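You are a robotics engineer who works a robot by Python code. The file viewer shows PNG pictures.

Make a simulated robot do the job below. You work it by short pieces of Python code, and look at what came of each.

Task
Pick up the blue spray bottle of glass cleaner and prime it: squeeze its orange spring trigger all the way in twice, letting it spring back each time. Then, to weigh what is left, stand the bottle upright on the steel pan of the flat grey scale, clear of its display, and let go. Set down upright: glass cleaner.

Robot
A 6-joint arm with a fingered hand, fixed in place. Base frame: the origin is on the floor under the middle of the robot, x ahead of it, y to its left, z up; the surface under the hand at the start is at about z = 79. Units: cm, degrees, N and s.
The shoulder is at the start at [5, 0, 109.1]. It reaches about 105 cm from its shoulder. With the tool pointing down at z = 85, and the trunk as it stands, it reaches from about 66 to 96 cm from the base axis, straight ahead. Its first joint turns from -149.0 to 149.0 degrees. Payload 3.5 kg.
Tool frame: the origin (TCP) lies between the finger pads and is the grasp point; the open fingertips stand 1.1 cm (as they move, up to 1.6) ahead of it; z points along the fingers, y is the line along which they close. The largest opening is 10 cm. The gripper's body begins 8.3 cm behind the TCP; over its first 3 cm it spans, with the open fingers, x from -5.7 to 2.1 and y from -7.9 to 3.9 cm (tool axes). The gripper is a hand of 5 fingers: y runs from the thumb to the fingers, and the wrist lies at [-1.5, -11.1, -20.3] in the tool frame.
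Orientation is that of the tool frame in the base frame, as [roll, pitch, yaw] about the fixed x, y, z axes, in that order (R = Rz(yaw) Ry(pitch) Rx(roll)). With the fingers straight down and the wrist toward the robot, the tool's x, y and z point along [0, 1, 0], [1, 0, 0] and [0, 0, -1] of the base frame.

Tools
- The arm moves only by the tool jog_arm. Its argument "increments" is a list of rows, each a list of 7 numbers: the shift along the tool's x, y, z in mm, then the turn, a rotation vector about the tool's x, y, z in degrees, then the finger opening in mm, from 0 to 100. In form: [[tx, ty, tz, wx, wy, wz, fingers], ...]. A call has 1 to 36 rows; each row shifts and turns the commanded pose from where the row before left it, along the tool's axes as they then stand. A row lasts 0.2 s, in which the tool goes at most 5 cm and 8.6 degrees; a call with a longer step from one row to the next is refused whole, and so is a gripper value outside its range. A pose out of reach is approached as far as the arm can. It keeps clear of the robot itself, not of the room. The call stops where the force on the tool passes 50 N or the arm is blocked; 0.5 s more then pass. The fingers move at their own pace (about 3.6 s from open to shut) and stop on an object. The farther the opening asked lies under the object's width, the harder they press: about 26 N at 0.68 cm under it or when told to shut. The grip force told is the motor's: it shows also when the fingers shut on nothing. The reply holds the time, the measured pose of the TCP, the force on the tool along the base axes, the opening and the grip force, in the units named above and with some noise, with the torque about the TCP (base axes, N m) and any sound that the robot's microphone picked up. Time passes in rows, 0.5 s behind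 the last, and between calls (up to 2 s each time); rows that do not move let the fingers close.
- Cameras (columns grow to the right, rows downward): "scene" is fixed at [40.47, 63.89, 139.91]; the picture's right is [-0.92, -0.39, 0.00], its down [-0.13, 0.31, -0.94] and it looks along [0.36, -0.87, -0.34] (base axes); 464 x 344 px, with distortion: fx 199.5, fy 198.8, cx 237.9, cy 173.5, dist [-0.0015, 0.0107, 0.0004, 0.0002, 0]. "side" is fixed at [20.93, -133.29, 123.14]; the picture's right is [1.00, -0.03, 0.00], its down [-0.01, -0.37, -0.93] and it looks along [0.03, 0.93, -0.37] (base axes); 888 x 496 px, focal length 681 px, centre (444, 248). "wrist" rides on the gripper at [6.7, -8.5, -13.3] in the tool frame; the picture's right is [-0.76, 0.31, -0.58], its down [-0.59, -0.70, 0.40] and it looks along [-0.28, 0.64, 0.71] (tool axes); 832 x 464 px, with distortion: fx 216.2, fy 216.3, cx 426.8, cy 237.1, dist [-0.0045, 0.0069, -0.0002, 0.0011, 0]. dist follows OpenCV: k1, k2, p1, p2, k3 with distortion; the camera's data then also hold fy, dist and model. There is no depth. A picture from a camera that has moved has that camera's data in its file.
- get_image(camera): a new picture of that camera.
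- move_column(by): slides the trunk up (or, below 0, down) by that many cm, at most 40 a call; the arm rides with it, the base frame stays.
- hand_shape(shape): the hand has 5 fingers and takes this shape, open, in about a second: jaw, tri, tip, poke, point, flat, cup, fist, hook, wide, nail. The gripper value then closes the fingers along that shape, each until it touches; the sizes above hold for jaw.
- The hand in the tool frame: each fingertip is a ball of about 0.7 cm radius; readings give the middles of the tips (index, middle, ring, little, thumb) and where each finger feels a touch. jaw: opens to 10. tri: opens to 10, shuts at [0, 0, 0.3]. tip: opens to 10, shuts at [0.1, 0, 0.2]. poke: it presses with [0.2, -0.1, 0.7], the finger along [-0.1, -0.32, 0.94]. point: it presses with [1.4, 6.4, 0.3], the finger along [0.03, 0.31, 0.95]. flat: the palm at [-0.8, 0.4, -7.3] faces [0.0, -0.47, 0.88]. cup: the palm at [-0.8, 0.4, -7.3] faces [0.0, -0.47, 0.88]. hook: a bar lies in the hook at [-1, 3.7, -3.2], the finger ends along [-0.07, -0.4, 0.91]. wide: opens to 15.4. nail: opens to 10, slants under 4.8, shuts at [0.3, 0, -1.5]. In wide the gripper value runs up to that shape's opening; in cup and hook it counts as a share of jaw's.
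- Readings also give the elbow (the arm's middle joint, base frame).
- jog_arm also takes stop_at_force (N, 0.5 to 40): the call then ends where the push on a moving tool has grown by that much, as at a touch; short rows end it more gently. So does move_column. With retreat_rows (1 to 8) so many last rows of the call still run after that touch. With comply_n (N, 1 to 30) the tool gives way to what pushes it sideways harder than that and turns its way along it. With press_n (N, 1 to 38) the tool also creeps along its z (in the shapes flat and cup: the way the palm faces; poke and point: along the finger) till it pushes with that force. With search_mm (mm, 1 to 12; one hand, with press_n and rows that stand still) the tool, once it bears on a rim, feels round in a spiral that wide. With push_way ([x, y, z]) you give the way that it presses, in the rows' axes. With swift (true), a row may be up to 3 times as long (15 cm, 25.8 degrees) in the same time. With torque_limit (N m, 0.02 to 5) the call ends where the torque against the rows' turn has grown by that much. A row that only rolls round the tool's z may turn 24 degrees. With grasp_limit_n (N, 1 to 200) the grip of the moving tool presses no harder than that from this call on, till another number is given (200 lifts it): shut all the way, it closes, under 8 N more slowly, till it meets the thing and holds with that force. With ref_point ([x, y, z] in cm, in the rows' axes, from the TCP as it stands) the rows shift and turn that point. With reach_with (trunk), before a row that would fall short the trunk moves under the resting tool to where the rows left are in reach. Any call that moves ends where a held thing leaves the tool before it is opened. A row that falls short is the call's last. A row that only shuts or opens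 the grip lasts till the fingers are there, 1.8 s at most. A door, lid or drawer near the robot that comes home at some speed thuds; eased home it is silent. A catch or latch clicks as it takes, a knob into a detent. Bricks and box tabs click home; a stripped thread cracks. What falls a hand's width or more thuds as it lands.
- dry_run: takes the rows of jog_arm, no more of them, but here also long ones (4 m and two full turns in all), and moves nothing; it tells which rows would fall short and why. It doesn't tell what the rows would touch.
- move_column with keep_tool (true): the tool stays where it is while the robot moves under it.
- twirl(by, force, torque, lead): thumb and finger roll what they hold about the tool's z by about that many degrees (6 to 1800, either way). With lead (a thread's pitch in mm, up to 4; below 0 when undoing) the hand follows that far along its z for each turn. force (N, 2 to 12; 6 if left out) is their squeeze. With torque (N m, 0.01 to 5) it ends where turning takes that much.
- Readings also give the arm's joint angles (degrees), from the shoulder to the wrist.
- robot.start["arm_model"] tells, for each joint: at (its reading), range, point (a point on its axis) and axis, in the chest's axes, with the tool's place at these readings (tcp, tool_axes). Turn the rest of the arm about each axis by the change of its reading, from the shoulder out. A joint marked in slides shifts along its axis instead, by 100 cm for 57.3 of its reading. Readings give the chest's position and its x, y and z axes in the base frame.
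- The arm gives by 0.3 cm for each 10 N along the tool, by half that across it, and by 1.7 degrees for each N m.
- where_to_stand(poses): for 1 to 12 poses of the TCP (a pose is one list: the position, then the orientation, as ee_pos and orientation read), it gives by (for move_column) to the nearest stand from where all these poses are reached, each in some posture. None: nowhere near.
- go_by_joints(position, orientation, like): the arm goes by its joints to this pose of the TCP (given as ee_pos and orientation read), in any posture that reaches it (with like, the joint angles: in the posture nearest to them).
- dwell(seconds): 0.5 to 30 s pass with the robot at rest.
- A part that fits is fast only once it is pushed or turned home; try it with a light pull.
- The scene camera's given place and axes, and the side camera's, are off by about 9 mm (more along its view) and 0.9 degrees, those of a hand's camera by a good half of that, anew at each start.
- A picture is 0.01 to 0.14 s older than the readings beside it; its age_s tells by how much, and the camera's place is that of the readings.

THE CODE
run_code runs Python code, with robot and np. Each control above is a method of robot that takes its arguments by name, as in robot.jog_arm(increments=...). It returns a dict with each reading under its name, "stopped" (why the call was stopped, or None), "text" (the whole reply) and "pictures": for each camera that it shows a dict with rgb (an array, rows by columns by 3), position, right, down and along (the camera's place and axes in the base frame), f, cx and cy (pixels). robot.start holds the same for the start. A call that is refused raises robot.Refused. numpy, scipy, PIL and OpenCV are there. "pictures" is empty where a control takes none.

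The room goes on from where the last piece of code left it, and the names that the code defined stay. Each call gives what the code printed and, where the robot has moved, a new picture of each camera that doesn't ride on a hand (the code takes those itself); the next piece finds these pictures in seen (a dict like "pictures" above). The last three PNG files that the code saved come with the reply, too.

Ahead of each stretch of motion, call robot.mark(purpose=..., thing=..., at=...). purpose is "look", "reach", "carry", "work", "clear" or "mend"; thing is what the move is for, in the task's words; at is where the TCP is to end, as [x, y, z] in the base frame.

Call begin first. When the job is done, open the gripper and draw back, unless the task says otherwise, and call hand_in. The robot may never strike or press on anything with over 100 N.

Request:
begin()

```text
The code runs in /workdir/runs/start0.
clock: 0.0
ee_pos: [35.09, -51.01, 111.73]
orientation: [-179.9, 0.1, 89.9]
wrist_force: [-1.1, 1.2, -0.1]
ft_torque: [-0.01, 0.02, 0.01]
finger_gap: 9.98
gripper_force: 0.0
shape: jaw
fingertips: [[0.63, 5.53, 0.05], [-1.13, 5.63, 0.42], [-2.81, 5.72, 0.03], [-4.29, 5.3, -2.11], [-0.01, -5.86, 0.25]]
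joint angles: [70.1, 112.3, 0.0, 7.1, 34.7, -96.6, -61.1]
elbow: [20.63, -43.75, 128.0]
trunk travel left (down, up): [-58.6, 12.4]
chest position: [-0.03, -0.02, 109.13]
chest axes: [[1.0, -0.0004, 0.0001], [0.0004, 1.0, 0.0006], [-0.0001, -0.0006, 1.0]]
at 0 s; pictures: scene, side
```

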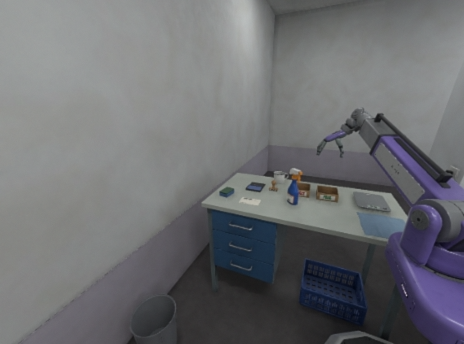

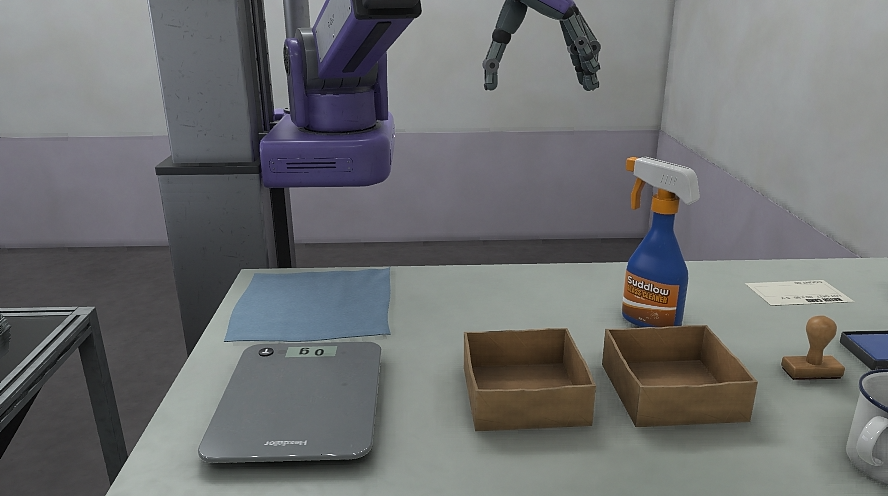

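```python
from PIL import Image
import json
print({k:v for k,v in robot.start.items() if k not in('pictures',)})
P={}
for c in ['scene','side','wrist']:
    r=robot.get_image(camera=c)
    P[c]=r['pictures'][c]
    print(c,{k:v for k,v in P[c].items() if k!='rgb'})
Image.fromarray(P['wrist']['rgb']).save('w.png')
Image.fromarray(P['side']['rgb']).crop((590,130,740,350)).resize((750,1100),Image.LANCZOS).save('s.png')
Image.fromarray(P['scene']['rgb']).crop((200,130,420,260)).resize((1320,780),Image.LANCZOS).save('sc.png')
```

```text
{'stopped': None, 'text': 'clock: 0.0\nee_pos: [35.09, -51.01, 111.73]\norientation: [-179.9, 0.1, 89.9]\nwrist_force: [-1.1, 1.2, -0.1]\nft_torque: [-0.01, 0.02, 0.01]\nfinger_gap: 9.98\ngripper_force: 0.0\nshape: jaw\nfingertips: [[0.63, 5.53, 0.05], [-1.13, 5.63, 0.42], [-2.81, 5.72, 0.03], [-4.29, 5.3, -2.11], [-0.01, -5.86, 0.25]]\njoint angles: [70.1, 112.3, 0.0, 7.1, 34.7, -96.6, -61.1]\nelbow: [20.63, -43.75, 128.0]\ntrunk travel left (down, up): [-58.6, 12.4]\nchest position: [-0.03, -0.02, 109.13]\nchest axes: [[1.0, -0.0004, 0.0001], [0.0004, 1.0, 0.0006], [-0.0001, -0.0006, 1.0]]', 'clock': 0.0, 'ee_pos': [35.09, -51.01, 111.73], 'orientation': [-179.9, 0.1, 89.9], 'wrist_force': [-1.1, 1.2, -0.1], 'ft_torque': [-0.01, 0.02, 0.01], 'finger_gap': 9.98, 'gripper_force': 0.0, 'shape': 'jaw', 'fingertips': [[0.63, 5.53, 0.05], [-1.13, 5.63, 0.42], [-2.81, 5.72, 0.03], [-4.29, 5.3, -2.11], [-0.01, -5.86, 0.25]], 'joint angles': [70.1, 112.3, 0.0, 7.1, 34.7, -96.6, -61.1], 'elbow': [20.63, -43.75, 128.0], 'trunk travel left (down, up)': [-58.6, 12.4], 'chest position': [-0.03, -0.02, 109.13], 'chest axes': [[1.0, -0.0004, 0.0001], [0.0004, 1.0, 0.0006], [-0.0001, -0.0006, 1.0]], 'arm_model': {'at': [70.15, 112.35, 0.0, 7.08, 34.72, -96.57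, -61.11], 'range': [[-147.0, 147.0], [38.0, 138.0], [0.0, 0.0], [0.0, 19.0], [-164.0, 164.0], [-115.0, 115.0], [-172.0, 172.0]], 'point': [[5.01, 0.06, -12.97], [5.01, 0.07, 0.03], [16.32, -31.24, 13.74], [20.82, -43.72, 19.2], [20.82, -43.72, 19.2], [23.97, -52.42, 23.01], [27.88, -52.43, 17.82]], 'axis': [[-0.0001, -0.0006, -1.0], [-0.9406, -0.3396, 0.0003], [0.0, 0.0, 0.0], [0.3141, -0.8697, 0.3807], [0.3141, -0.8697, 0.3807], [-0.6996, -0.4831, -0.5265], [0.6017, -0.0009, -0.7987]], 'slides': [False, False, False, True, False, False, False], 'tcp': [35.08, -50.94, 2.71], 'tool_axes': [[0.0006, 1.0, -0.0006], [1.0, -0.0006, -0.0001], [-0.0001, -0.0006, -1.0]]}}
scene {'position': array([ 40.47,  63.89, 139.91]), 'right': array([-0.9223, -0.3865,  0.    ]), 'down': array([-0.1305,  0.3115, -0.9413]), 'along': array([ 0.3638, -0.8681, -0.3377]), 'f': 199.5, 'cx': 237.9, 'cy': 173.5, 'fy': 198.8, 'dist': array([-0.0015,  0.0107,  0.0004,  0.0002,  0.    ]), 'model': 'radial', 'age_s': 0.038}
side {'position': array([  20.93, -133.29,  123.14]), 'right': array([ 0.9996, -0.0286,  0.    ]), 'down': array([-0.0105, -0.3664, -0.9304]), 'along': array([ 0.0266,  0.93  , -0.3666]), 'f': 681.4, 'cx': 444.0, 'cy': 248.0, 'age_s': 0.039}
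wrist {'position': array([ 26.57, -44.65, 125.02]), 'right': array([ 0.3057, -0.7583,  0.5758]), 'down': array([-0.7035, -0.5874, -0.4001]), 'along': array([ 0.6415, -0.2827, -0.7131]), 'f': 216.2, 'cx': 426.8, 'cy': 237.1, 'fy': 216.3, 'dist': array([-0.0045,  0.0069, -0.0002,  0.0011,  0.    ]), 'model': 'radial', 'age_s': 0.045}
at 0 s; pictures: w.png, s.png, sc.png
```

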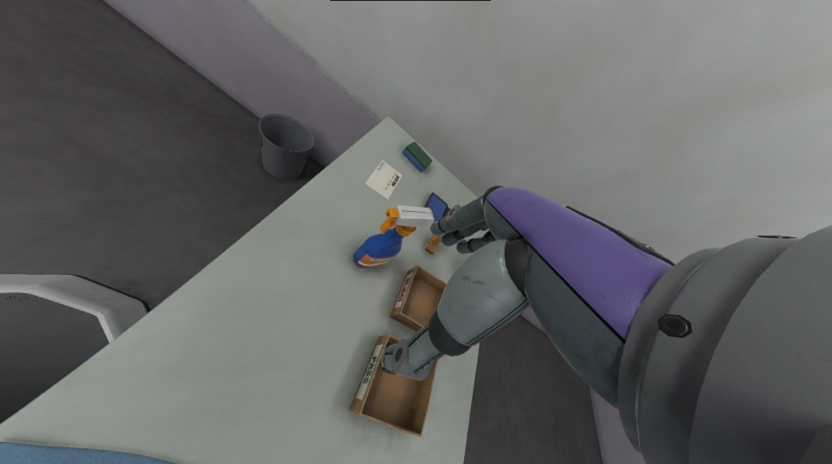

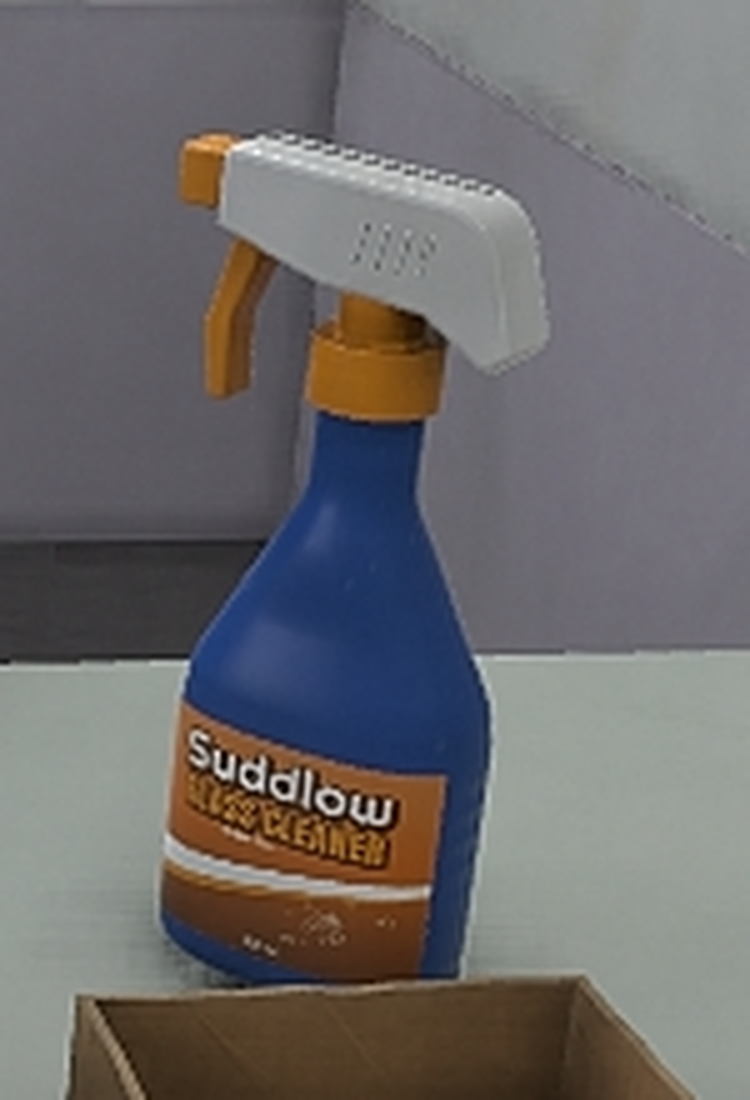

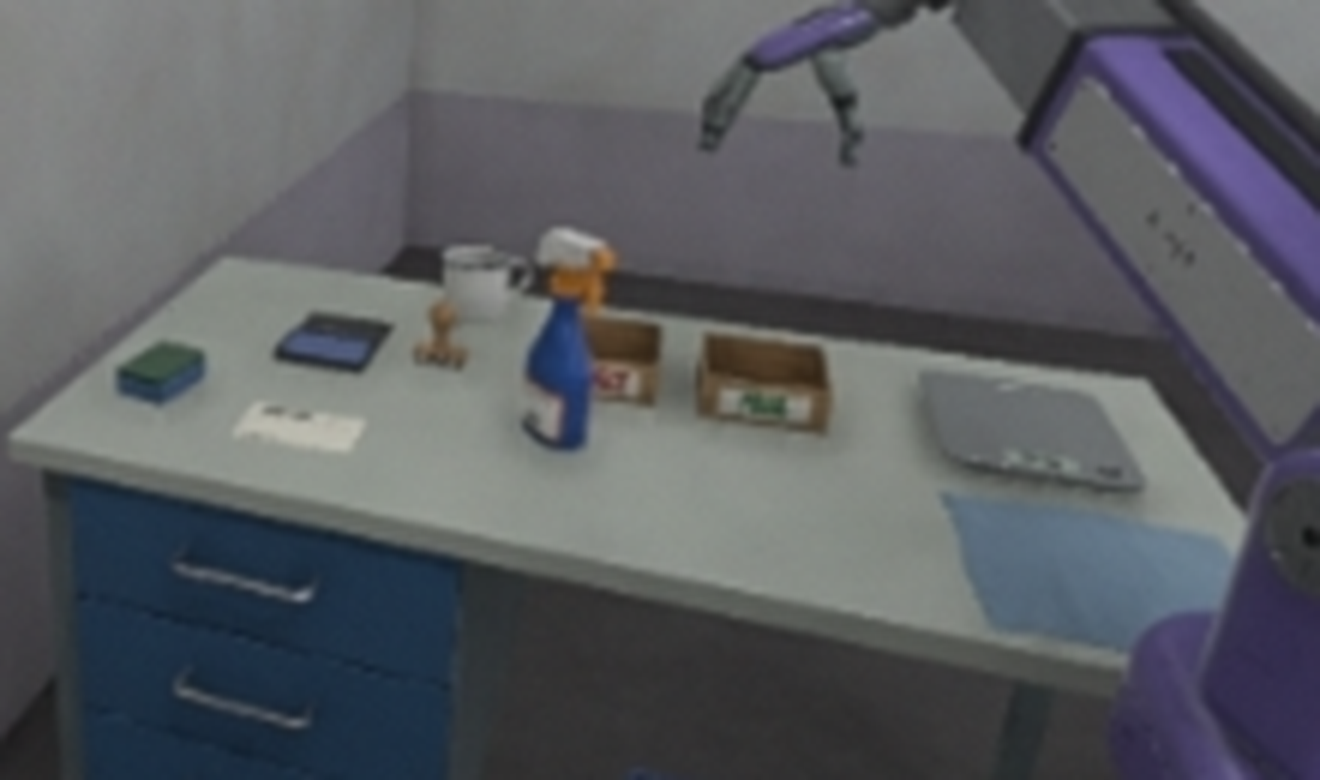

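```python
import cv2
from scipy.spatial.transform import Rotation as Rot
from PIL import ImageDraw
def ray(c,u,v):
    fy=c.get('fy',c['f'])
    K=np.array([[c['f'],0,c['cx']],[0,fy,c['cy']],[0,0,1.]])
    d=c.get('dist',None)
    if d is None: d=np.zeros(5)
    x,y=cv2.undistortPoints(np.array([[[u,v]]],float),K,np.array(d,float))[0,0]
    r=x*np.array(c['right'])+y*np.array(c['down'])+np.array(c['along'])
    return np.array(c['position'],float),r/np.linalg.norm(r)
def proj(c,p):
    q=np.array(p,float)-np.array(c['position'])
    x,y,z=q@c['right'],q@c['down'],q@c['along']
    fy=c.get('fy',c['f'])
    K=np.array([[c['f'],0,c['cx']],[0,fy,c['cy']],[0,0,1.]])
    d=c.get('dist',None)
    if d is None: d=np.zeros(5)
    return cv2.projectPoints(np.array([[x,y,z]]),np.zeros(3),np.zeros(3),K,np.array(d,float))[0][0,0]
def onz(c,u,v,z):
    o,r=ray(c,u,v); return o+r*(z-o[2])/r[2]
def tri(obs):
    A=np.zeros((3,3));b=np.zeros(3)
    rs=[ray(*o) for o in obs]
    for o,r in rs:
        M=np.eye(3)-np.outer(r,r);A+=M;b+=M@o
    p=np.linalg.solve(A,b)
    return p,[round(float(np.linalg.norm(np.cross(p-o,r))),2) for o,r in rs]
def crop(c,box,s,name,step=10):
    rgb=c['rgb'] if isinstance(c,dict) else c
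    im=Image.fromarray(rgb).crop(box).resize(((box[2]-box[0])*s,(box[3]-box[1])*s),Image.BICUBIC)
    d=ImageDraw.Draw(im)
    for u in range((box[0]//step+1)*step,box[2],step):
        X=(u-box[0]+.5)*s; d.line([(X,0),(X,8)],fill='red'); d.text((X+2,8),str(u),fill='red')
    for v in range((box[1]//step+1)*step,box[3],step):
        Y=(v-box[1]+.5)*s; d.line([(0,Y),(8,Y)],fill='red'); d.text((10,Y-5),str(v),fill='red')
    im.save(name); return im
def avg(cam,n=8):
    L=[robot.get_image(camera=cam)['pictures'][cam] for i in range(n)]
    c=dict(L[-1]); c['rgb']=np.mean([l['rgb'] for l in L],0).round().astype(np.uint8); return c
P0={c:avg(c) for c in ['scene','side','wrist']}
crop(P0['wrist'],(340,185,450,280),10,'w.png')
crop(P0['side'],(610,145,710,235),11,'s.png')
crop(P0['scene'],(275,160,315,212),18,'sc.png')
print(robot.get_image(camera='side').get('clock'))
```

```text
None
at 0 s; pictures: w.png, s.png, sc.png
```

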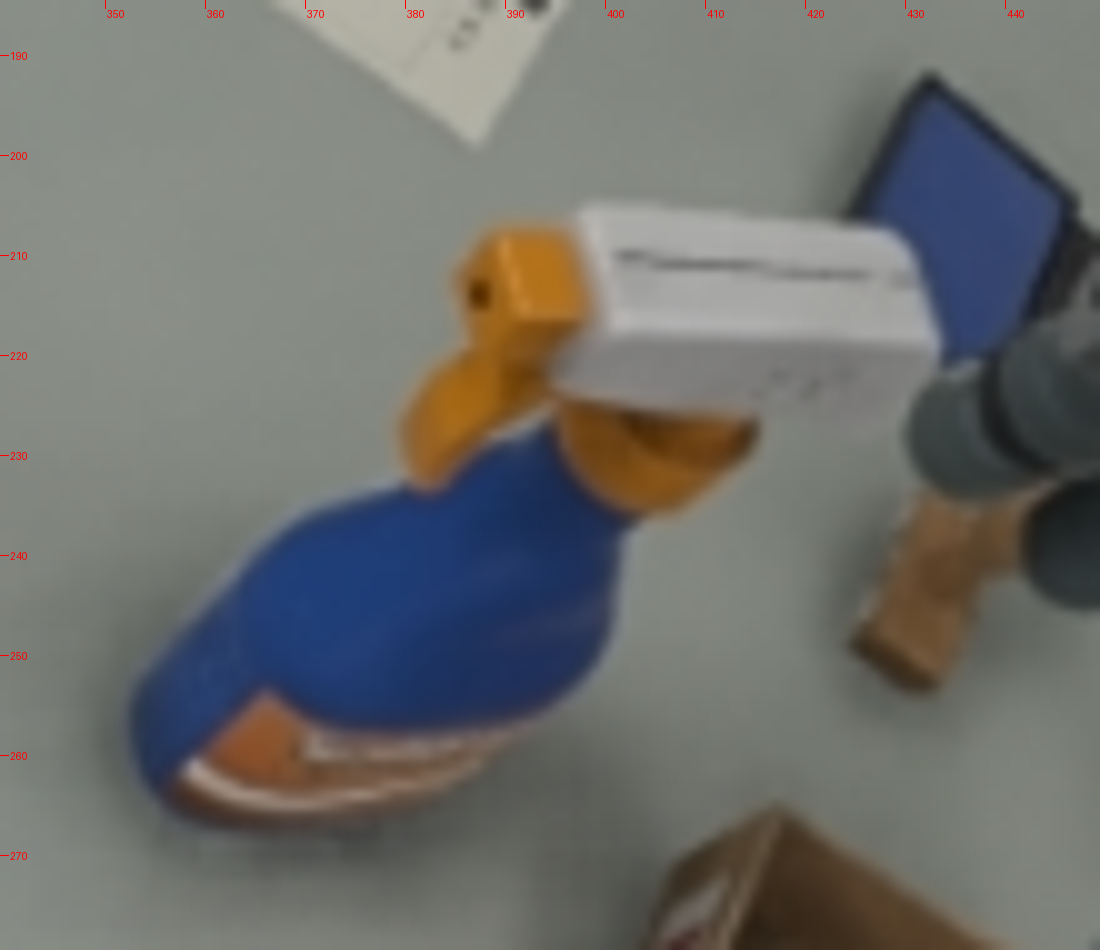

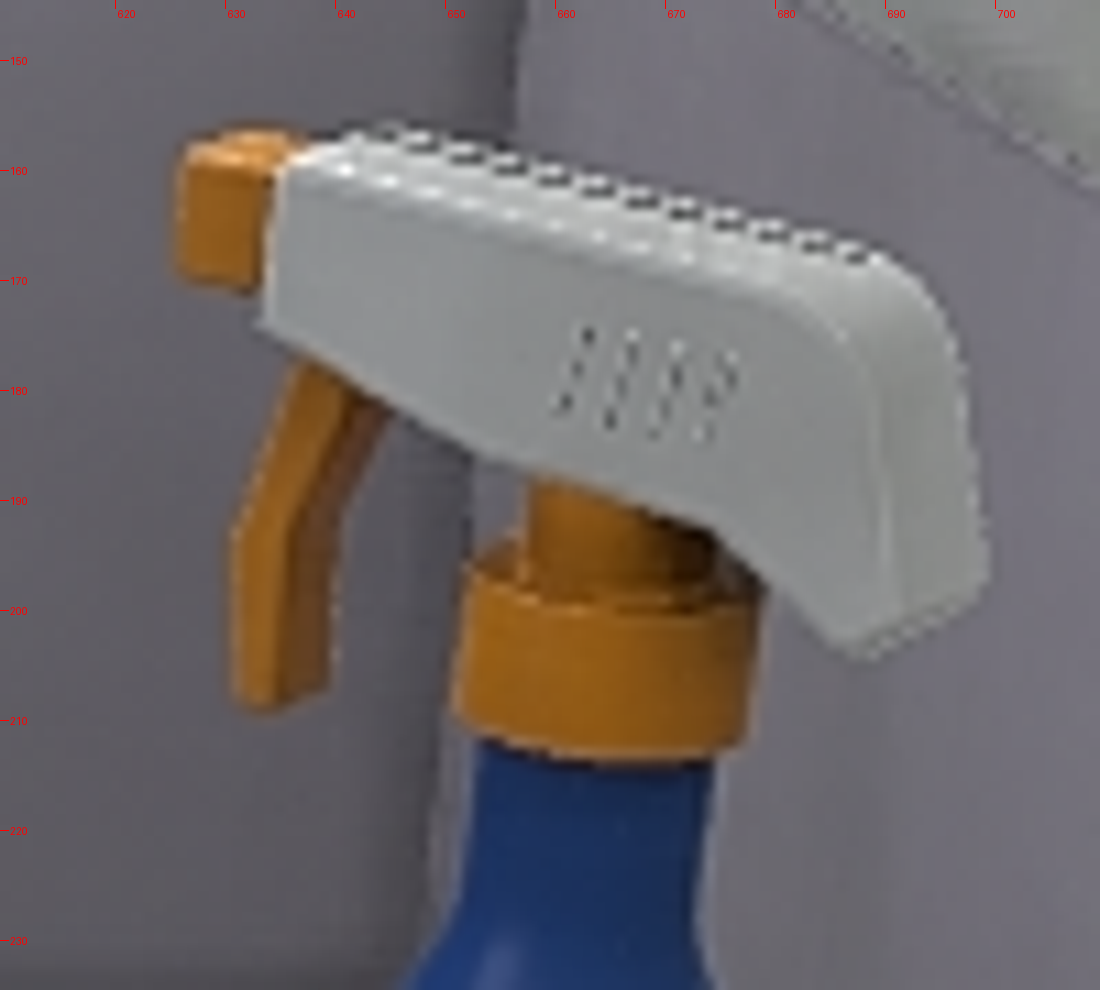

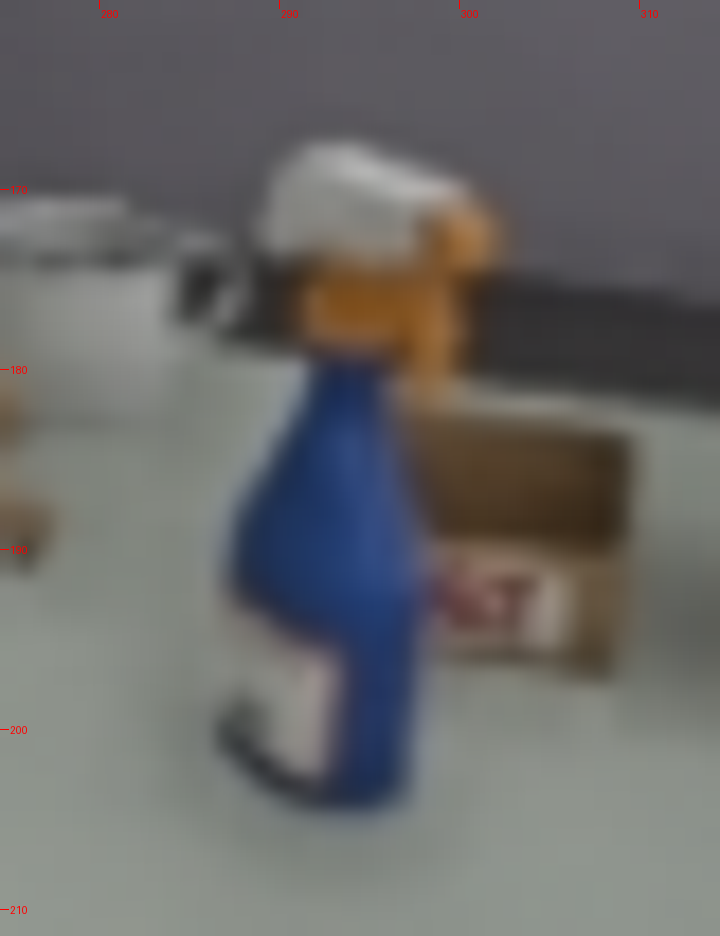

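```python
S,W,C=P0['side'],P0['wrist'],P0['scene']
np.set_printoptions(precision=2,suppress=True)
print('nozzle top',tri([(S,632,158),(W,393.5,211.8),(C,300,171)]), tri([(S,632,158),(W,393.5,211.8)]))
print('trigger tip',tri([(S,635,208),(W,382.5,231)]))
print('head rear top',tri([(S,686,169.5),(W,430,212.5)]))
print('collar',tri([(S,664.5,203),(W,405,226.5)]))
print('paper',tri([(S,769.5,305.5),(W,387,199.5)]))
def RT(r): return Rot.from_euler('xyz',r['orientation'],degrees=True).as_matrix(),np.array(r['ee_pos'],float)
R,t=RT(robot.start)
for f in robot.start['fingertips']:
    p=R@np.array(f)+t; print(p,proj(S,p),proj(W,p),proj(C,p))
crop(S,(470,0,620,110),7,'s.png')
crop(W,(340,250,500,450),6,'w.png')
crop(S,(180,250,780,480),2,'s2.png',step=20)
```

```text
nozzle top (array([ 48.2 , -47.86, 102.12]), [0.68, 0.85, 1.53]) (array([ 47.67, -47.67, 101.59]), [0.08, 0.08])
trigger tip (array([ 48.45, -48.69,  95.14]), [0.05, 0.05])
head rear top (array([ 52.85, -52.85, 101.35]), [0.14, 0.14])
collar (array([ 51.2 , -51.4 ,  96.59]), [0.17, 0.17])
paper (array([ 69.7 , -47.14,  79.67]), [0.24, 0.24])
[ 40.62 -50.39 111.67] [588.17  82.21] [437.1  224.53] [318.66 157.  ]
[ 40.72 -52.15 111.3 ] [592.1   87.47] [448.59 236.5 ] [318.49 156.87]
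[ 40.81 -53.83 111.69] [596.49  86.15] [463.89 244.33] [318.53 155.46]
[ 40.39 -55.31 113.84] [597.46  68.65] [490.72 248.14] [319.94 151.24]
[ 29.23 -51.01 111.49] [493.99  84.86] [391.51 356.63] [341.79 159.21]
at 0 s; pictures: s.png, w.png, s2.png
```

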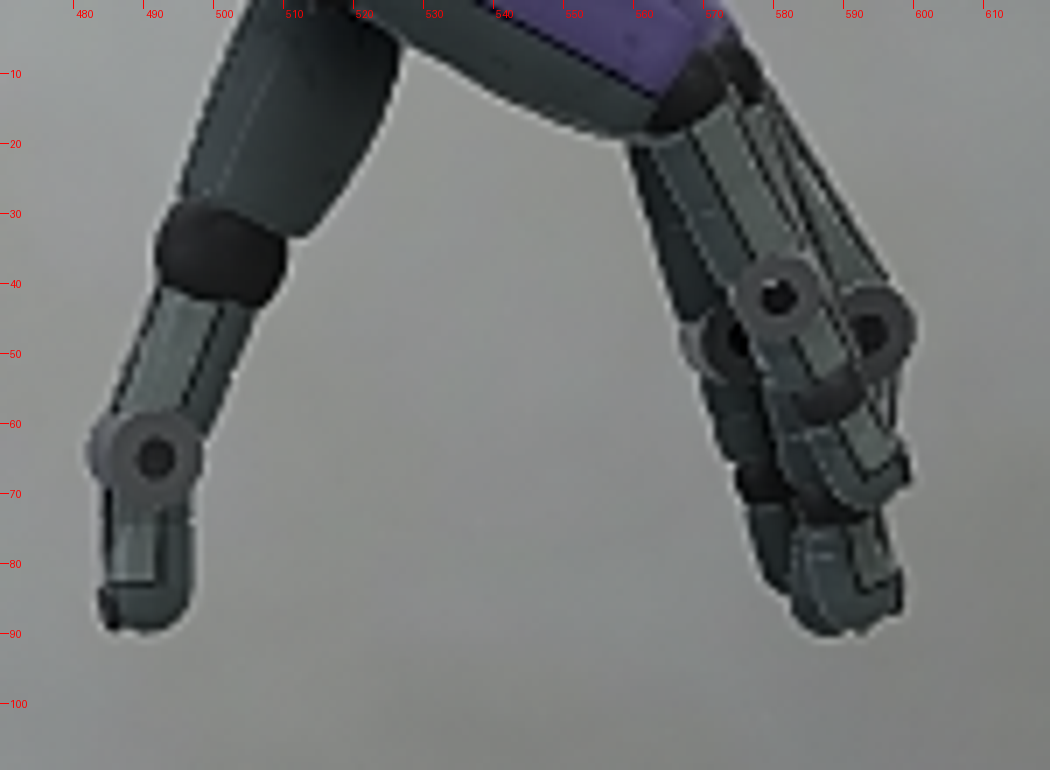

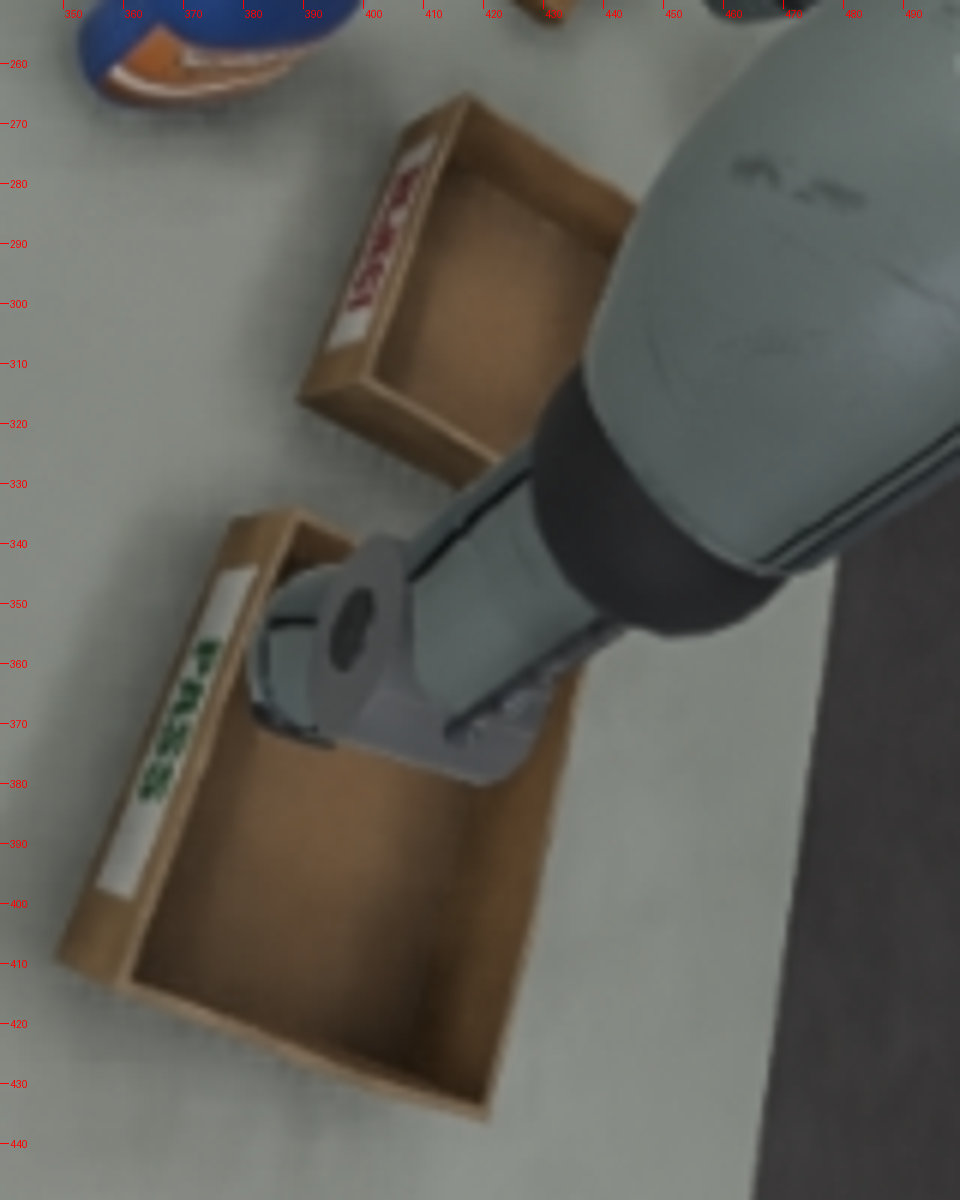

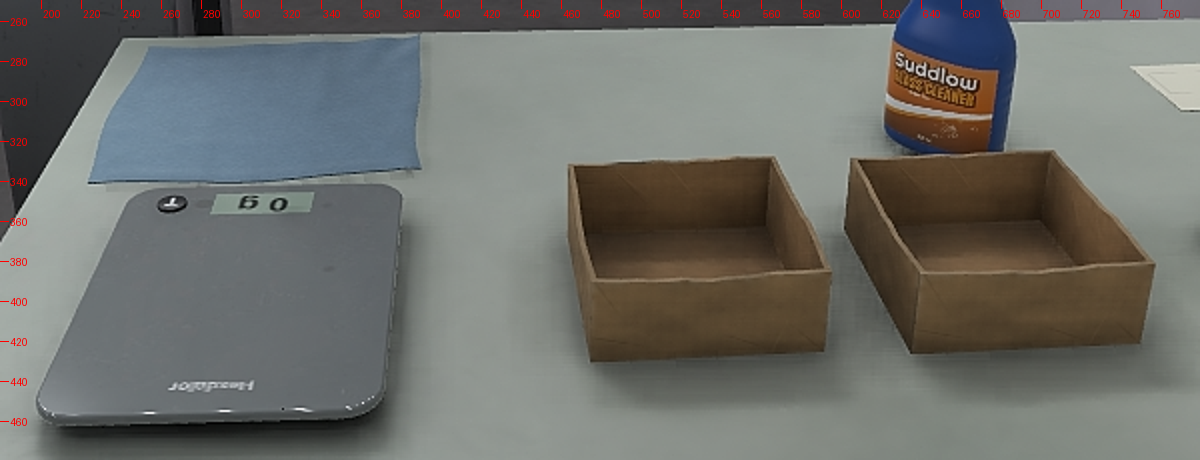

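```python
def tiles(c,pts,name,h=12,s=12,cols=4):
    ims=[]
    for (u,v) in pts:
        u=int(round(u));v=int(round(v))
        ims.append(crop(c,(u-h,v-h,u+h,v+h),s,'/tmp/t.jpg',step=5))
    w=2*h*s; rows=(len(ims)+cols-1)//cols
    im=Image.new('RGB',(cols*(w+4),rows*(w+4)),'white')
    for i,a in enumerate(ims): im.paste(a,((i%cols)*(w+4),(i//cols)*(w+4)))
    im.save(name)
sp=[(463.5,332),(567.5,328),(474.5,390),(604.5,328.5),(706.5,325),(769.5,305.5),(745,283),(823,280),(854,301),(821,329),(241,269),(390,267)]
wp=[(359.8,414.2),(389,334),(421.2,436.2),(399.8,313),(417.3,264.8),(387,199.5),(365,183),(382,160),(402,175),(388,117),(437,226),(390,360)]
tiles(S,sp,'s.png');tiles(W,wp,'w.png')
crop(C,(195,165,415,250),6,'sc.png')
```

```text
at 0 s; pictures: s.png, w.png, sc.png
```

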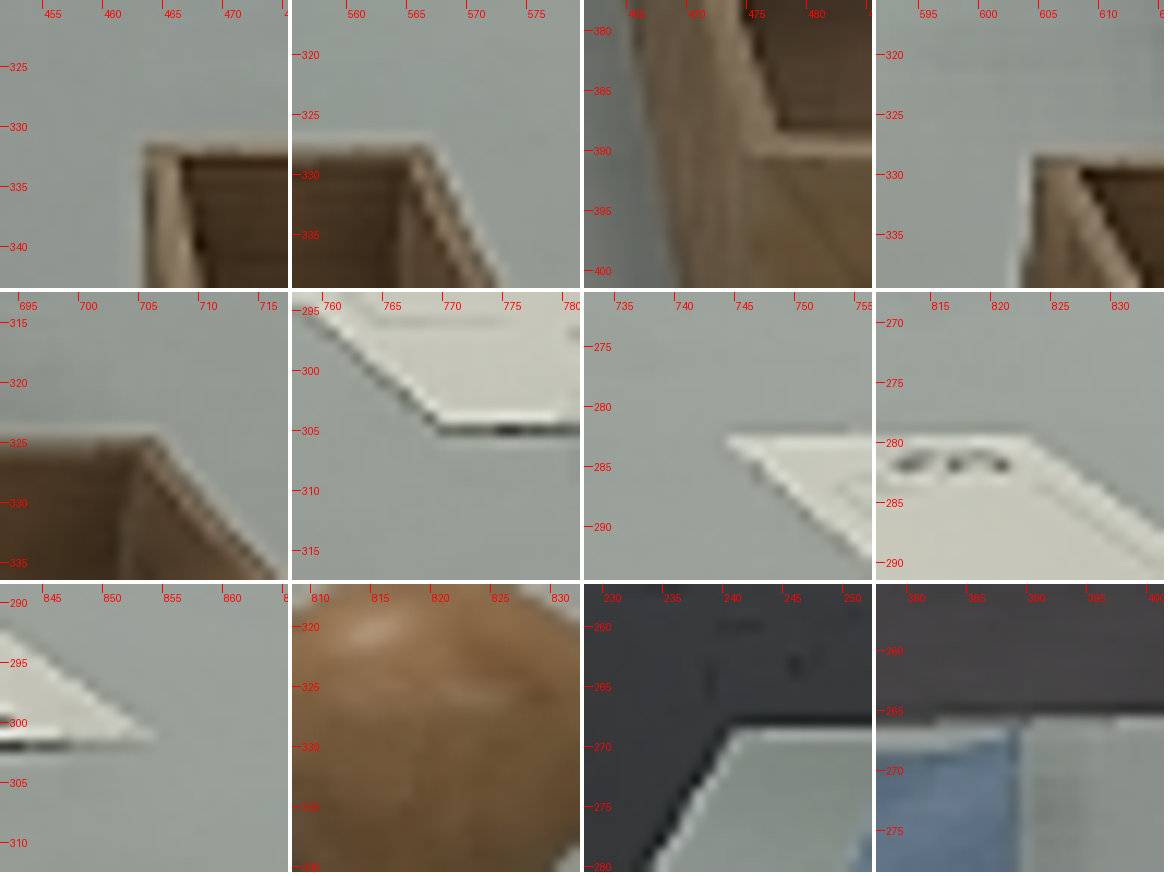

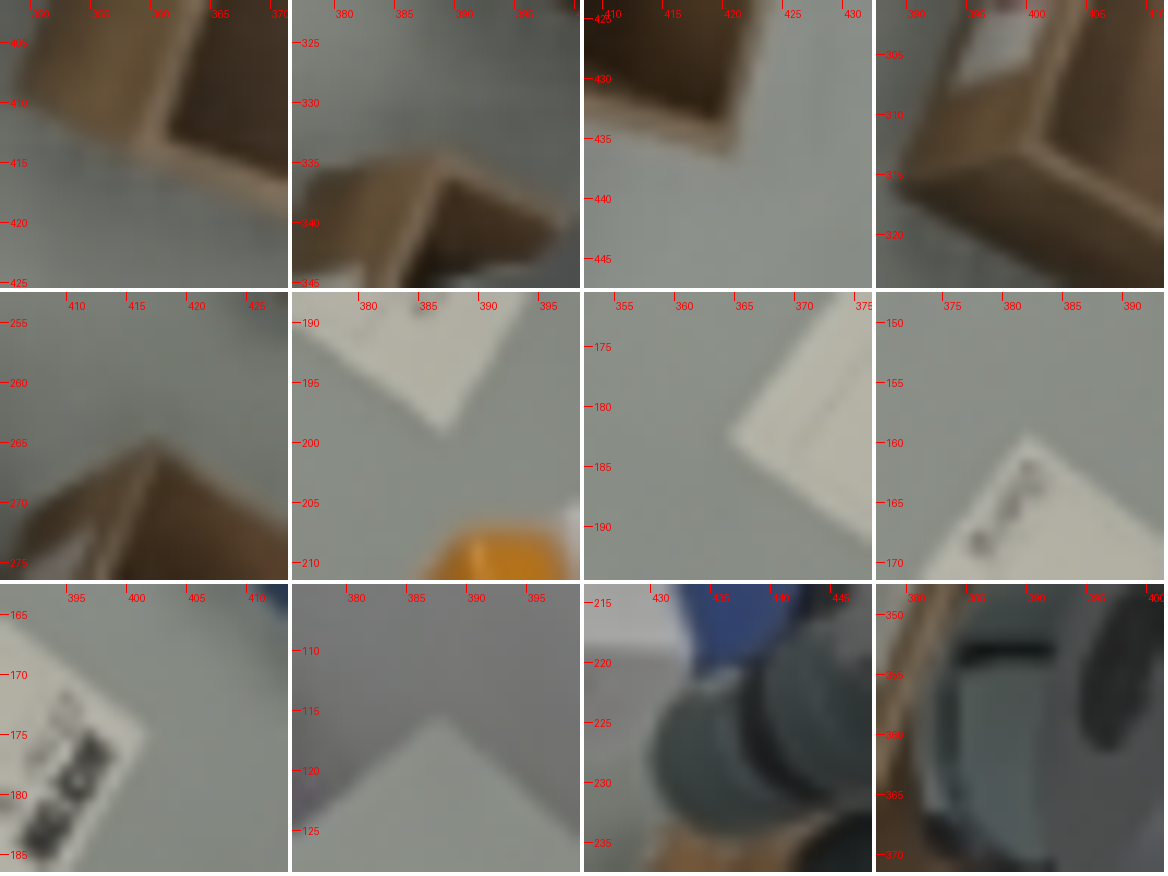

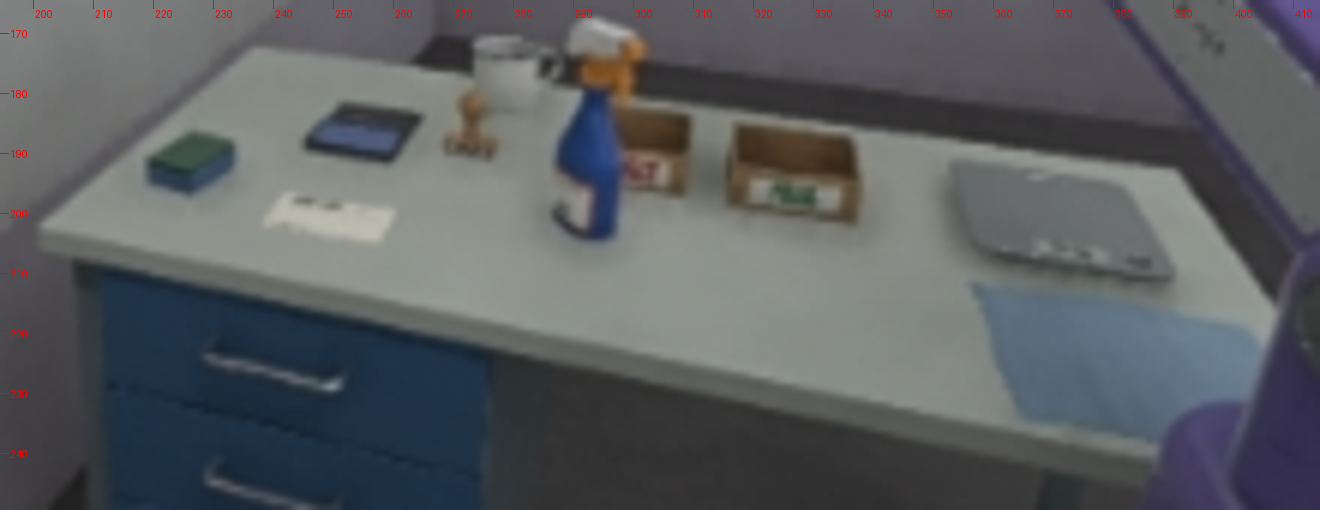

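```python
from scipy.optimize import least_squares
def adj(c,d):
    # d: shift (cam axes, cm), rotvec (cam axes, deg)
    M=np.array([c['right'],c['down'],c['along']]).T
    c2=dict(c); c2['position']=np.array(c['position'])+M@d[:3]
    M2=M@Rot.from_rotvec(d[3:6],degrees=True).as_matrix()
    c2['right'],c2['down'],c2['along']=M2.T
    return c2
views={'S':(S,0),'W':(W,1),'C':(C,2)}
pts={
'p1':{'S':(463.4,331.3),'W':(358.8,414),'C':(337.4,193.7)},
'p2':{'S':(566.8,327.4),'W':(388.5,333.6),'C':(315.8,191.7)},
'p3':{'S':(475,390.6),'W':(421.2,436.5),'C':(335.8,186.7)},
'r1':{'S':(604.3,328.3),'W':(399.3,313.3),'C':(309.2,189.7)},
'r2':{'S':(706.2,324.3),'W':(417.2,264.5)},
'pa1':{'S':(769.8,304.6),'W':(387.2,199.6),'C':(260.5,198.8)},
'pa2':{'S':(744,282.5),'W':(364.3,182.7),'C':(257.7,205)},
'pa3':{'S':(823,279.5),'W':(382,159.2),'C':(237.8,202)},
'pa4':{'S':(854.5,301.4),'W':(401.8,174.8),'C':(241.8,196.2)},
'tc':{'W':(387.8,115.3),'C':(200.5,202)},
'cloth':{'S':(389.4,266.6),'C':(364.2,233.7)},
'noz':{'S':(632,158),'W':(393.5,211.8),'C':(300,171)},
}
table=['pa1','pa2','pa3','pa4','tc','cloth']
ft=[R@np.array(f)+t for f in robot.start['fingertips']]
known=[(ft[4],'S',(491,83.5),1.),(ft[2],'S',(588.5,84.3),2.5),(ft[3],'S',(592.5,66.5),2.),(ft[0],'W',(436.8,227.5),1.5),(ft[4],'W',(391.5,358.5),2.),(ft[4],'C',(341.7,156.3),1.),(ft[0],'C',(318.3,154.3),1.)]
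def bundle():
    names=list(pts)
    x0=np.concatenate([np.zeros(18),[79.]]+[tri([(views[k][0],*uv) for k,uv in pts[n].items()])[0] for n in names])
    def res(x):
        cs={k:adj(c,x[6*i:6*i+6]) for k,(c,i) in views.items()}
        r=[]
        for i,s in enumerate([1,.6,1]):
            r+=list(x[6*i:6*i+6]/(s*np.array([.45,.45,.7,.52,.52,.52])))
        r.append((x[18]-79)/.4)
        for j,n in enumerate(names):
            p=x[19+3*j:22+3*j]
            for k,uv in pts[n].items(): r+=list((proj(cs[k],p)-uv)/.6)
            if n in table: r.append((p[2]-x[18]-.05)/.1)
        for p,k,uv,s in known: r+=list((proj(cs[k],p)-uv)/s)
        return np.array(r)
    o=least_squares(res,x0,loss='soft_l1')
    print('cost',o.cost,'table',o.x[18]); print(o.x[:18].reshape(3,6))
    for j,n in enumerate(names): print(n,o.x[19+3*j:22+3*j])
    print('max res',np.abs(o.fun).max(), o.fun[-2*len(known):])
    return o.x[:18].reshape(3,6),o.x[18]
D,ZT=bundle()
S1,W1,C1=adj(S,D[0]),adj(W,D[1]),adj(C,D[2])
print('trigger tip',tri([(S1,635,208),(W1,382.5,231)]))
print('head rear top',tri([(S1,686,169.5),(W1,430,212.5)]))
print('collar',tri([(S1,664.5,203),(W1,405,226.5)]))
for z in (101.3,101.7):
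    a=onz(W1,401,210,z);b=onz(W1,426,212,z);print(a,b,np.degrees(np.arctan2(*(a-b)[[1,0]])))
```

```text
cost 9.794543823306949 table 79.3540284957242
[[ 0.58 -0.02 -0.23 -0.18 -0.1   0.12]
 [ 0.   -0.15 -0.38  0.37  0.23  0.17]
 [-0.08  0.13 -0.04 -0.76  0.35  0.47]]
p1 [ 25.72 -62.08  84.16]
p2 [ 38.15 -61.46  84.11]
p3 [ 26.2  -74.56  84.13]
r1 [ 42.56 -61.93  84.18]
r2 [ 55.07 -61.37  84.19]
pa1 [ 70.57 -46.98  79.43]
pa2 [ 70.2  -39.34  79.42]
pa3 [ 82.95 -38.57  79.39]
pa4 [ 83.35 -46.25  79.4 ]
tc [104.39 -29.74  79.38]
cloth [ 15.32 -31.29  79.43]
noz [ 48.31 -47.54 101.32]
max res 1.4696047085901456 [-1.13 -0.43  1.42 -0.07  0.17  0.07 -0.53  0.18  0.16 -0.37 -1.36 -0.78
 -1.   -0.8 ]
trigger tip (array([ 49.08, -48.56,  94.81]), [0.03, 0.03])
head rear top (array([ 53.51, -52.83, 101.15]), [0.01, 0.01])
collar (array([ 51.85, -51.33,  96.31]), [0.06, 0.06])
[ 49.59 -48.35 101.3 ] [ 52.82 -52.1  101.3 ] 130.70286411877558
[ 49.21 -48.29 101.7 ] [ 52.38 -51.98 101.7 ] 130.70286411877555
at 0 s; pictures: none, as the robot has not moved
```

```python
a=onz(S1,645,156.7,101.4);b=onz(S1,688,168,101.4);print(a,b,np.degrees(np.arctan2(*(a-b)[[1,0]])))
B=np.array([51.85,-51.33,0]);yaw=np.radians(133)
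n=np.array([np.cos(yaw),np.sin(yaw),0]); m=np.array([-n[1],n[0],0]) # m: toward the side camera
def onpl(c,u,v,off=0):
    o,r=ray(c,u,v); s=((B+off*m-o)@m)/(r@m); p=o+s*r; return round((p-B)@n,2),round(p[2],2)
for nm,uv,off in [('trig front top',(636.5,177),.55),('trig front knee',(630.5,193),.55),('trig front tip',(630.8,208.5),.55),('trig back tip',(634.5,209),.55),('trig back tip far',(639.3,207.3),-.55),('trig back knee',(635,194),.55),('trig back top',(641.3,180),.55),
 ('head front low',(633.3,174),1.2),('head low1',(652,185.5),1.2),('head low2',(674,192.5),1.2),('beak',(687,204.3),1.2),('beak2',(691.3,201),1.2),('beak2 far',(699.3,197),-1.2),('noz',(625.7,165),.8),
 ('collar top L',(652.3,196),0),('collar top R',(678.7,197.5),0),('collar bot L',(650.7,209.5),0),('collar bot R',(677.3,211),0),('collar top mid',(665.5,196.7),0),('collar bot mid',(664,210.2),0),('neck bot mid',(662.2,227),0),('shoulder mid',(657,268),0)]:
    print(nm,onpl(S1,*uv,off))
def wid(u1,u2,v):
    o,r1=ray(S1,u1,v);o,r2=ray(S1,u2,v)
    return [round(float(np.cross(r[:2]/np.linalg.norm(r[:2]),(B-o)[:2])),2) for r in (r1,r2)]
print('collar',wid(651.5,678,203),'neck',wid(652.3,673.5,220),'stem',wid(657.5,674,193),'body',wid(623.5,686,290))
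for z in (81,81.5,82):
    print(z,[onz(S1,*uv,z)[:2] for uv in [(244,343),(381,341),(371,455),(195,458),(285,356),(337,355),(265,351)]])
print(tri([(S1,265.5,351),(C1,384.3,208)]),tri([(S1,311,350.5),(C1,372.5,206)]),tri([(S1,285,442),(C1,367.5,193.6)]))
crop(S,(180,325,400,480),5,'s.png')
```

```text
[ 50.06 -47.31 101.4 ] [ 53.61 -53.1  101.4 ] 121.516702920751
trig front top (np.float64(3.97), np.float64(99.1))
trig front knee (np.float64(4.59), np.float64(96.8))
trig front tip (np.float64(4.31), np.float64(94.72))
trig back tip (np.float64(3.77), np.float64(94.78))
trig back tip far (np.float64(3.71), np.float64(94.78))
trig back knee (np.float64(3.92), np.float64(96.81))
trig back top (np.float64(3.24), np.float64(98.84))
head front low (np.float64(4.1), np.float64(99.6))
head low1 (np.float64(1.32), np.float64(98.64))
head low2 (np.float64(-1.72), np.float64(98.38))
beak (np.float64(-3.59), np.float64(97.27))
beak2 (np.float64(-4.08), np.float64(97.81))
beak2 far (np.float64(-3.93), np.float64(97.75))
noz (np.float64(5.55), np.float64(100.45))
collar top L (np.float64(1.75), np.float64(96.9))
collar top R (np.float64(-1.84), np.float64(97.49))
collar bot L (np.float64(1.75), np.float64(95.06))
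collar bot R (np.float64(-1.89), np.float64(95.72))
collar top mid (np.float64(-0.07), np.float64(97.2))
collar bot mid (np.float64(-0.09), np.float64(95.4))
neck bot mid (np.float64(-0.13), np.float64(93.12))
shoulder mid (np.float64(-0.11), np.float64(87.34))
collar [-1.54, 1.66] neck [-1.2, 1.38] stem [-0.96, 1.03] body [-3.88, 4.06]
81 [array([ -1.41, -58.45]), array([ 15.6, -58.5]), array([ 15.92, -80.37]), array([ -0.71, -80.29]), array([  4.28, -61.77]), array([ 10.5 , -61.73]), array([  1.63, -60.5 ])]
81.5 [array([ -1.14, -59.34]), array([ 15.67, -59.39]), array([ 15.99, -81.  ]), array([ -0.44, -80.92]), array([  4.49, -62.62]), array([ 10.63, -62.58]), array([  1.86, -61.37])]
82 [array([ -0.87, -60.23]), array([ 15.74, -60.28]), array([ 16.05, -81.63]), array([ -0.18, -81.55]), array([  4.69, -63.46]), array([ 10.76, -63.43]), array([  2.1 , -62.23])]
(array([  1.48, -60.09,  80.82]), [0.11, 0.11]) (array([  7.11, -60.26,  80.84]), [0.04, 0.04]) (array([  7.03, -77.77,  80.81]), [0.26, 0.26])
at 0 s; pictures: s.png
```

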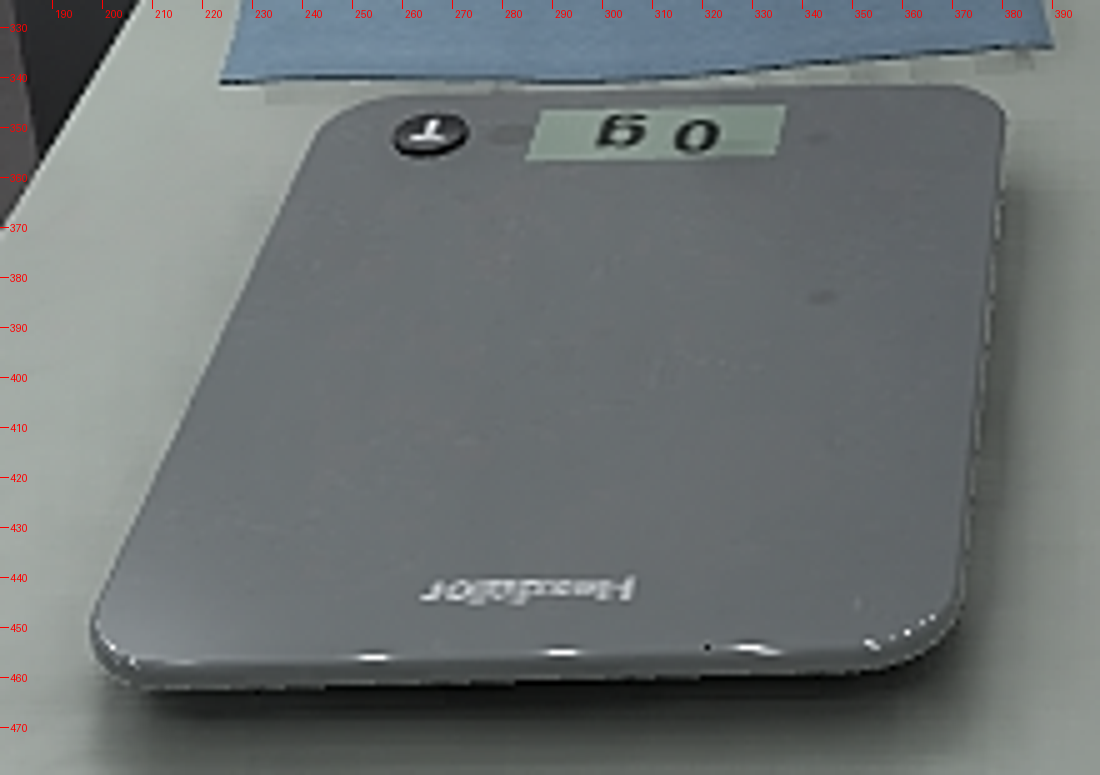

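```python
def Rgrasp(yawn):
    a=np.radians(yawn); nn=np.array([np.cos(a),np.sin(a),0]); x=np.array([0,0,1.]); y=-nn
    return np.array([x,y,np.cross(x,y)]).T
def rows_from(R0,t0,poses,g):
    rows=[];Rc,tc=R0,t0
    for i,(Rn,tn) in enumerate(poses):
        gi=g[i] if hasattr(g,'__len__') else g
        rows.append([*(Rc.T@(tn-tc)*10),*Rot.from_matrix(Rc.T@Rn).as_rotvec(degrees=True),gi]);Rc,tc=Rn,tn
    return [[float(v) for v in r] for r in rows]
def ease(N):
    s=np.arange(1,N+1)/N; return s*s*(3-2*s)
def line(R0,t0,R1,t1,N,ctrl=None):
    w=Rot.from_matrix(R0.T@R1).as_rotvec(); out=[]
    for s in ease(N):
        p=t0+(t1-t0)*s if ctrl is None else (1-s)**2*t0+2*s*(1-s)*ctrl+s*s*t1
        out.append((R0@Rot.from_rotvec(w*s).as_matrix(),p))
    return out
Rg=Rgrasp(133); tg=B+1.45*n+0.5*Rg[:,2]+[0,0,95.6]; tpre=tg-6.5*Rg[:,2]
robot.mark(purpose='reach',thing='glass cleaner',at=[float(v) for v in tg])
r=robot.hand_shape(shape='tri'); print(r['text'])
R0,t0=RT(r)
path=line(R0,t0,Rg,tpre,19,ctrl=tpre-7*Rg[:,2]+[0,0,2])
rows=rows_from(R0,t0,path,100)
print(np.abs(np.array(rows)).max(0),max(np.linalg.norm(q[3:6]) for q in rows))
print(robot.dry_run(increments=rows+[[0,0,65,0,0,0,100]])['text'])
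hp=np.array([[x,y,z] for x in(-5.8,2.4) for y in(-6.8,0,6.7) for z in(-12.7,1.1)])
for Rn,tn in path[::3]:
    q=hp@Rn.T+tn; print(tn,'dist',np.linalg.norm((q-B)[:,:2],axis=1).min().round(1),'zmin',q[:,2].min().round(1),'wrist',Rn@[-1.5,-11.1,-20.3]+tn)
s=avg('side',4);crop(s,(470,0,620,110),7,'s.png')
w=avg('wrist',2);Image.fromarray(w['rgb']).save('w.png')
```

```text
clock: 0.9
ee_pos: [35.13, -51.0, 111.72]
orientation: [-179.9, 0.0, 89.9]
wrist_force: [0.1, 0.1, -0.3]
ft_torque: [-0.01, -0.02, 0.01]
finger_gap: 9.98
gripper_force: 0.0
shape: tri
fingertips: [[0.82, 5.58, -0.01], [-0.91, 5.74, 0.4], [-2.41, -1.47, -3.44], [-3.56, -1.36, -4.25], [-0.01, -5.86, 0.25]]
joint angles: [70.1, 112.3, 0.0, 7.1, 34.7, -96.5, -61.1]
elbow: [20.63, -43.75, 128.0]
trunk travel left (down, up): [-58.6, 12.4]
chest position: [-0.03, -0.03, 109.12]
chest axes: [[1.0, 0.0, 0.0001], [0.0, 1.0, 0.0006], [-0.0001, -0.0006, 1.0]]
[ 10.45   7.63  13.76   2.9    6.67   2.88 100.  ] 7.820317482077792
every row is in reach
fingertips at the last pose, as now bent (base frame): [[54.9, -53.9, 96.5], [55.4, -53.8, 94.8], [47.6, -51.2, 93.3], [47.2, -51.7, 92.2], [47.4, -45.5, 95.7]]
[ 35.23 -51.13 111.49] dist 10.2 zmin 110.3 wrist [ 24.05 -52.79 131.74]
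[ 36.54 -52.69 108.65] dist 8.4 zmin 106.1 wrist [ 23.82 -56.62 127.64]
[ 38.85 -54.78 104.19] dist 6.4 zmin 99.6 wrist [ 23.28 -61.9  119.82]
[ 41.52 -56.02 100.01] dist 6.3 zmin 93.9 wrist [ 22.77 -65.04 110.24]
[ 43.99 -55.9   97.22] dist 7.1 zmin 90.6 wrist [ 22.89 -64.46 101.59]
[ 45.78 -54.94  95.92] dist 5.8 zmin 89.8 wrist [ 23.6 -61.7  96. ]
[ 46.47 -54.36  95.6 ] dist 5.1 zmin 89.8 wrist [ 24.06 -60.09  94.1 ]
at 1 s; pictures: scene, side, s.png, w.png
```

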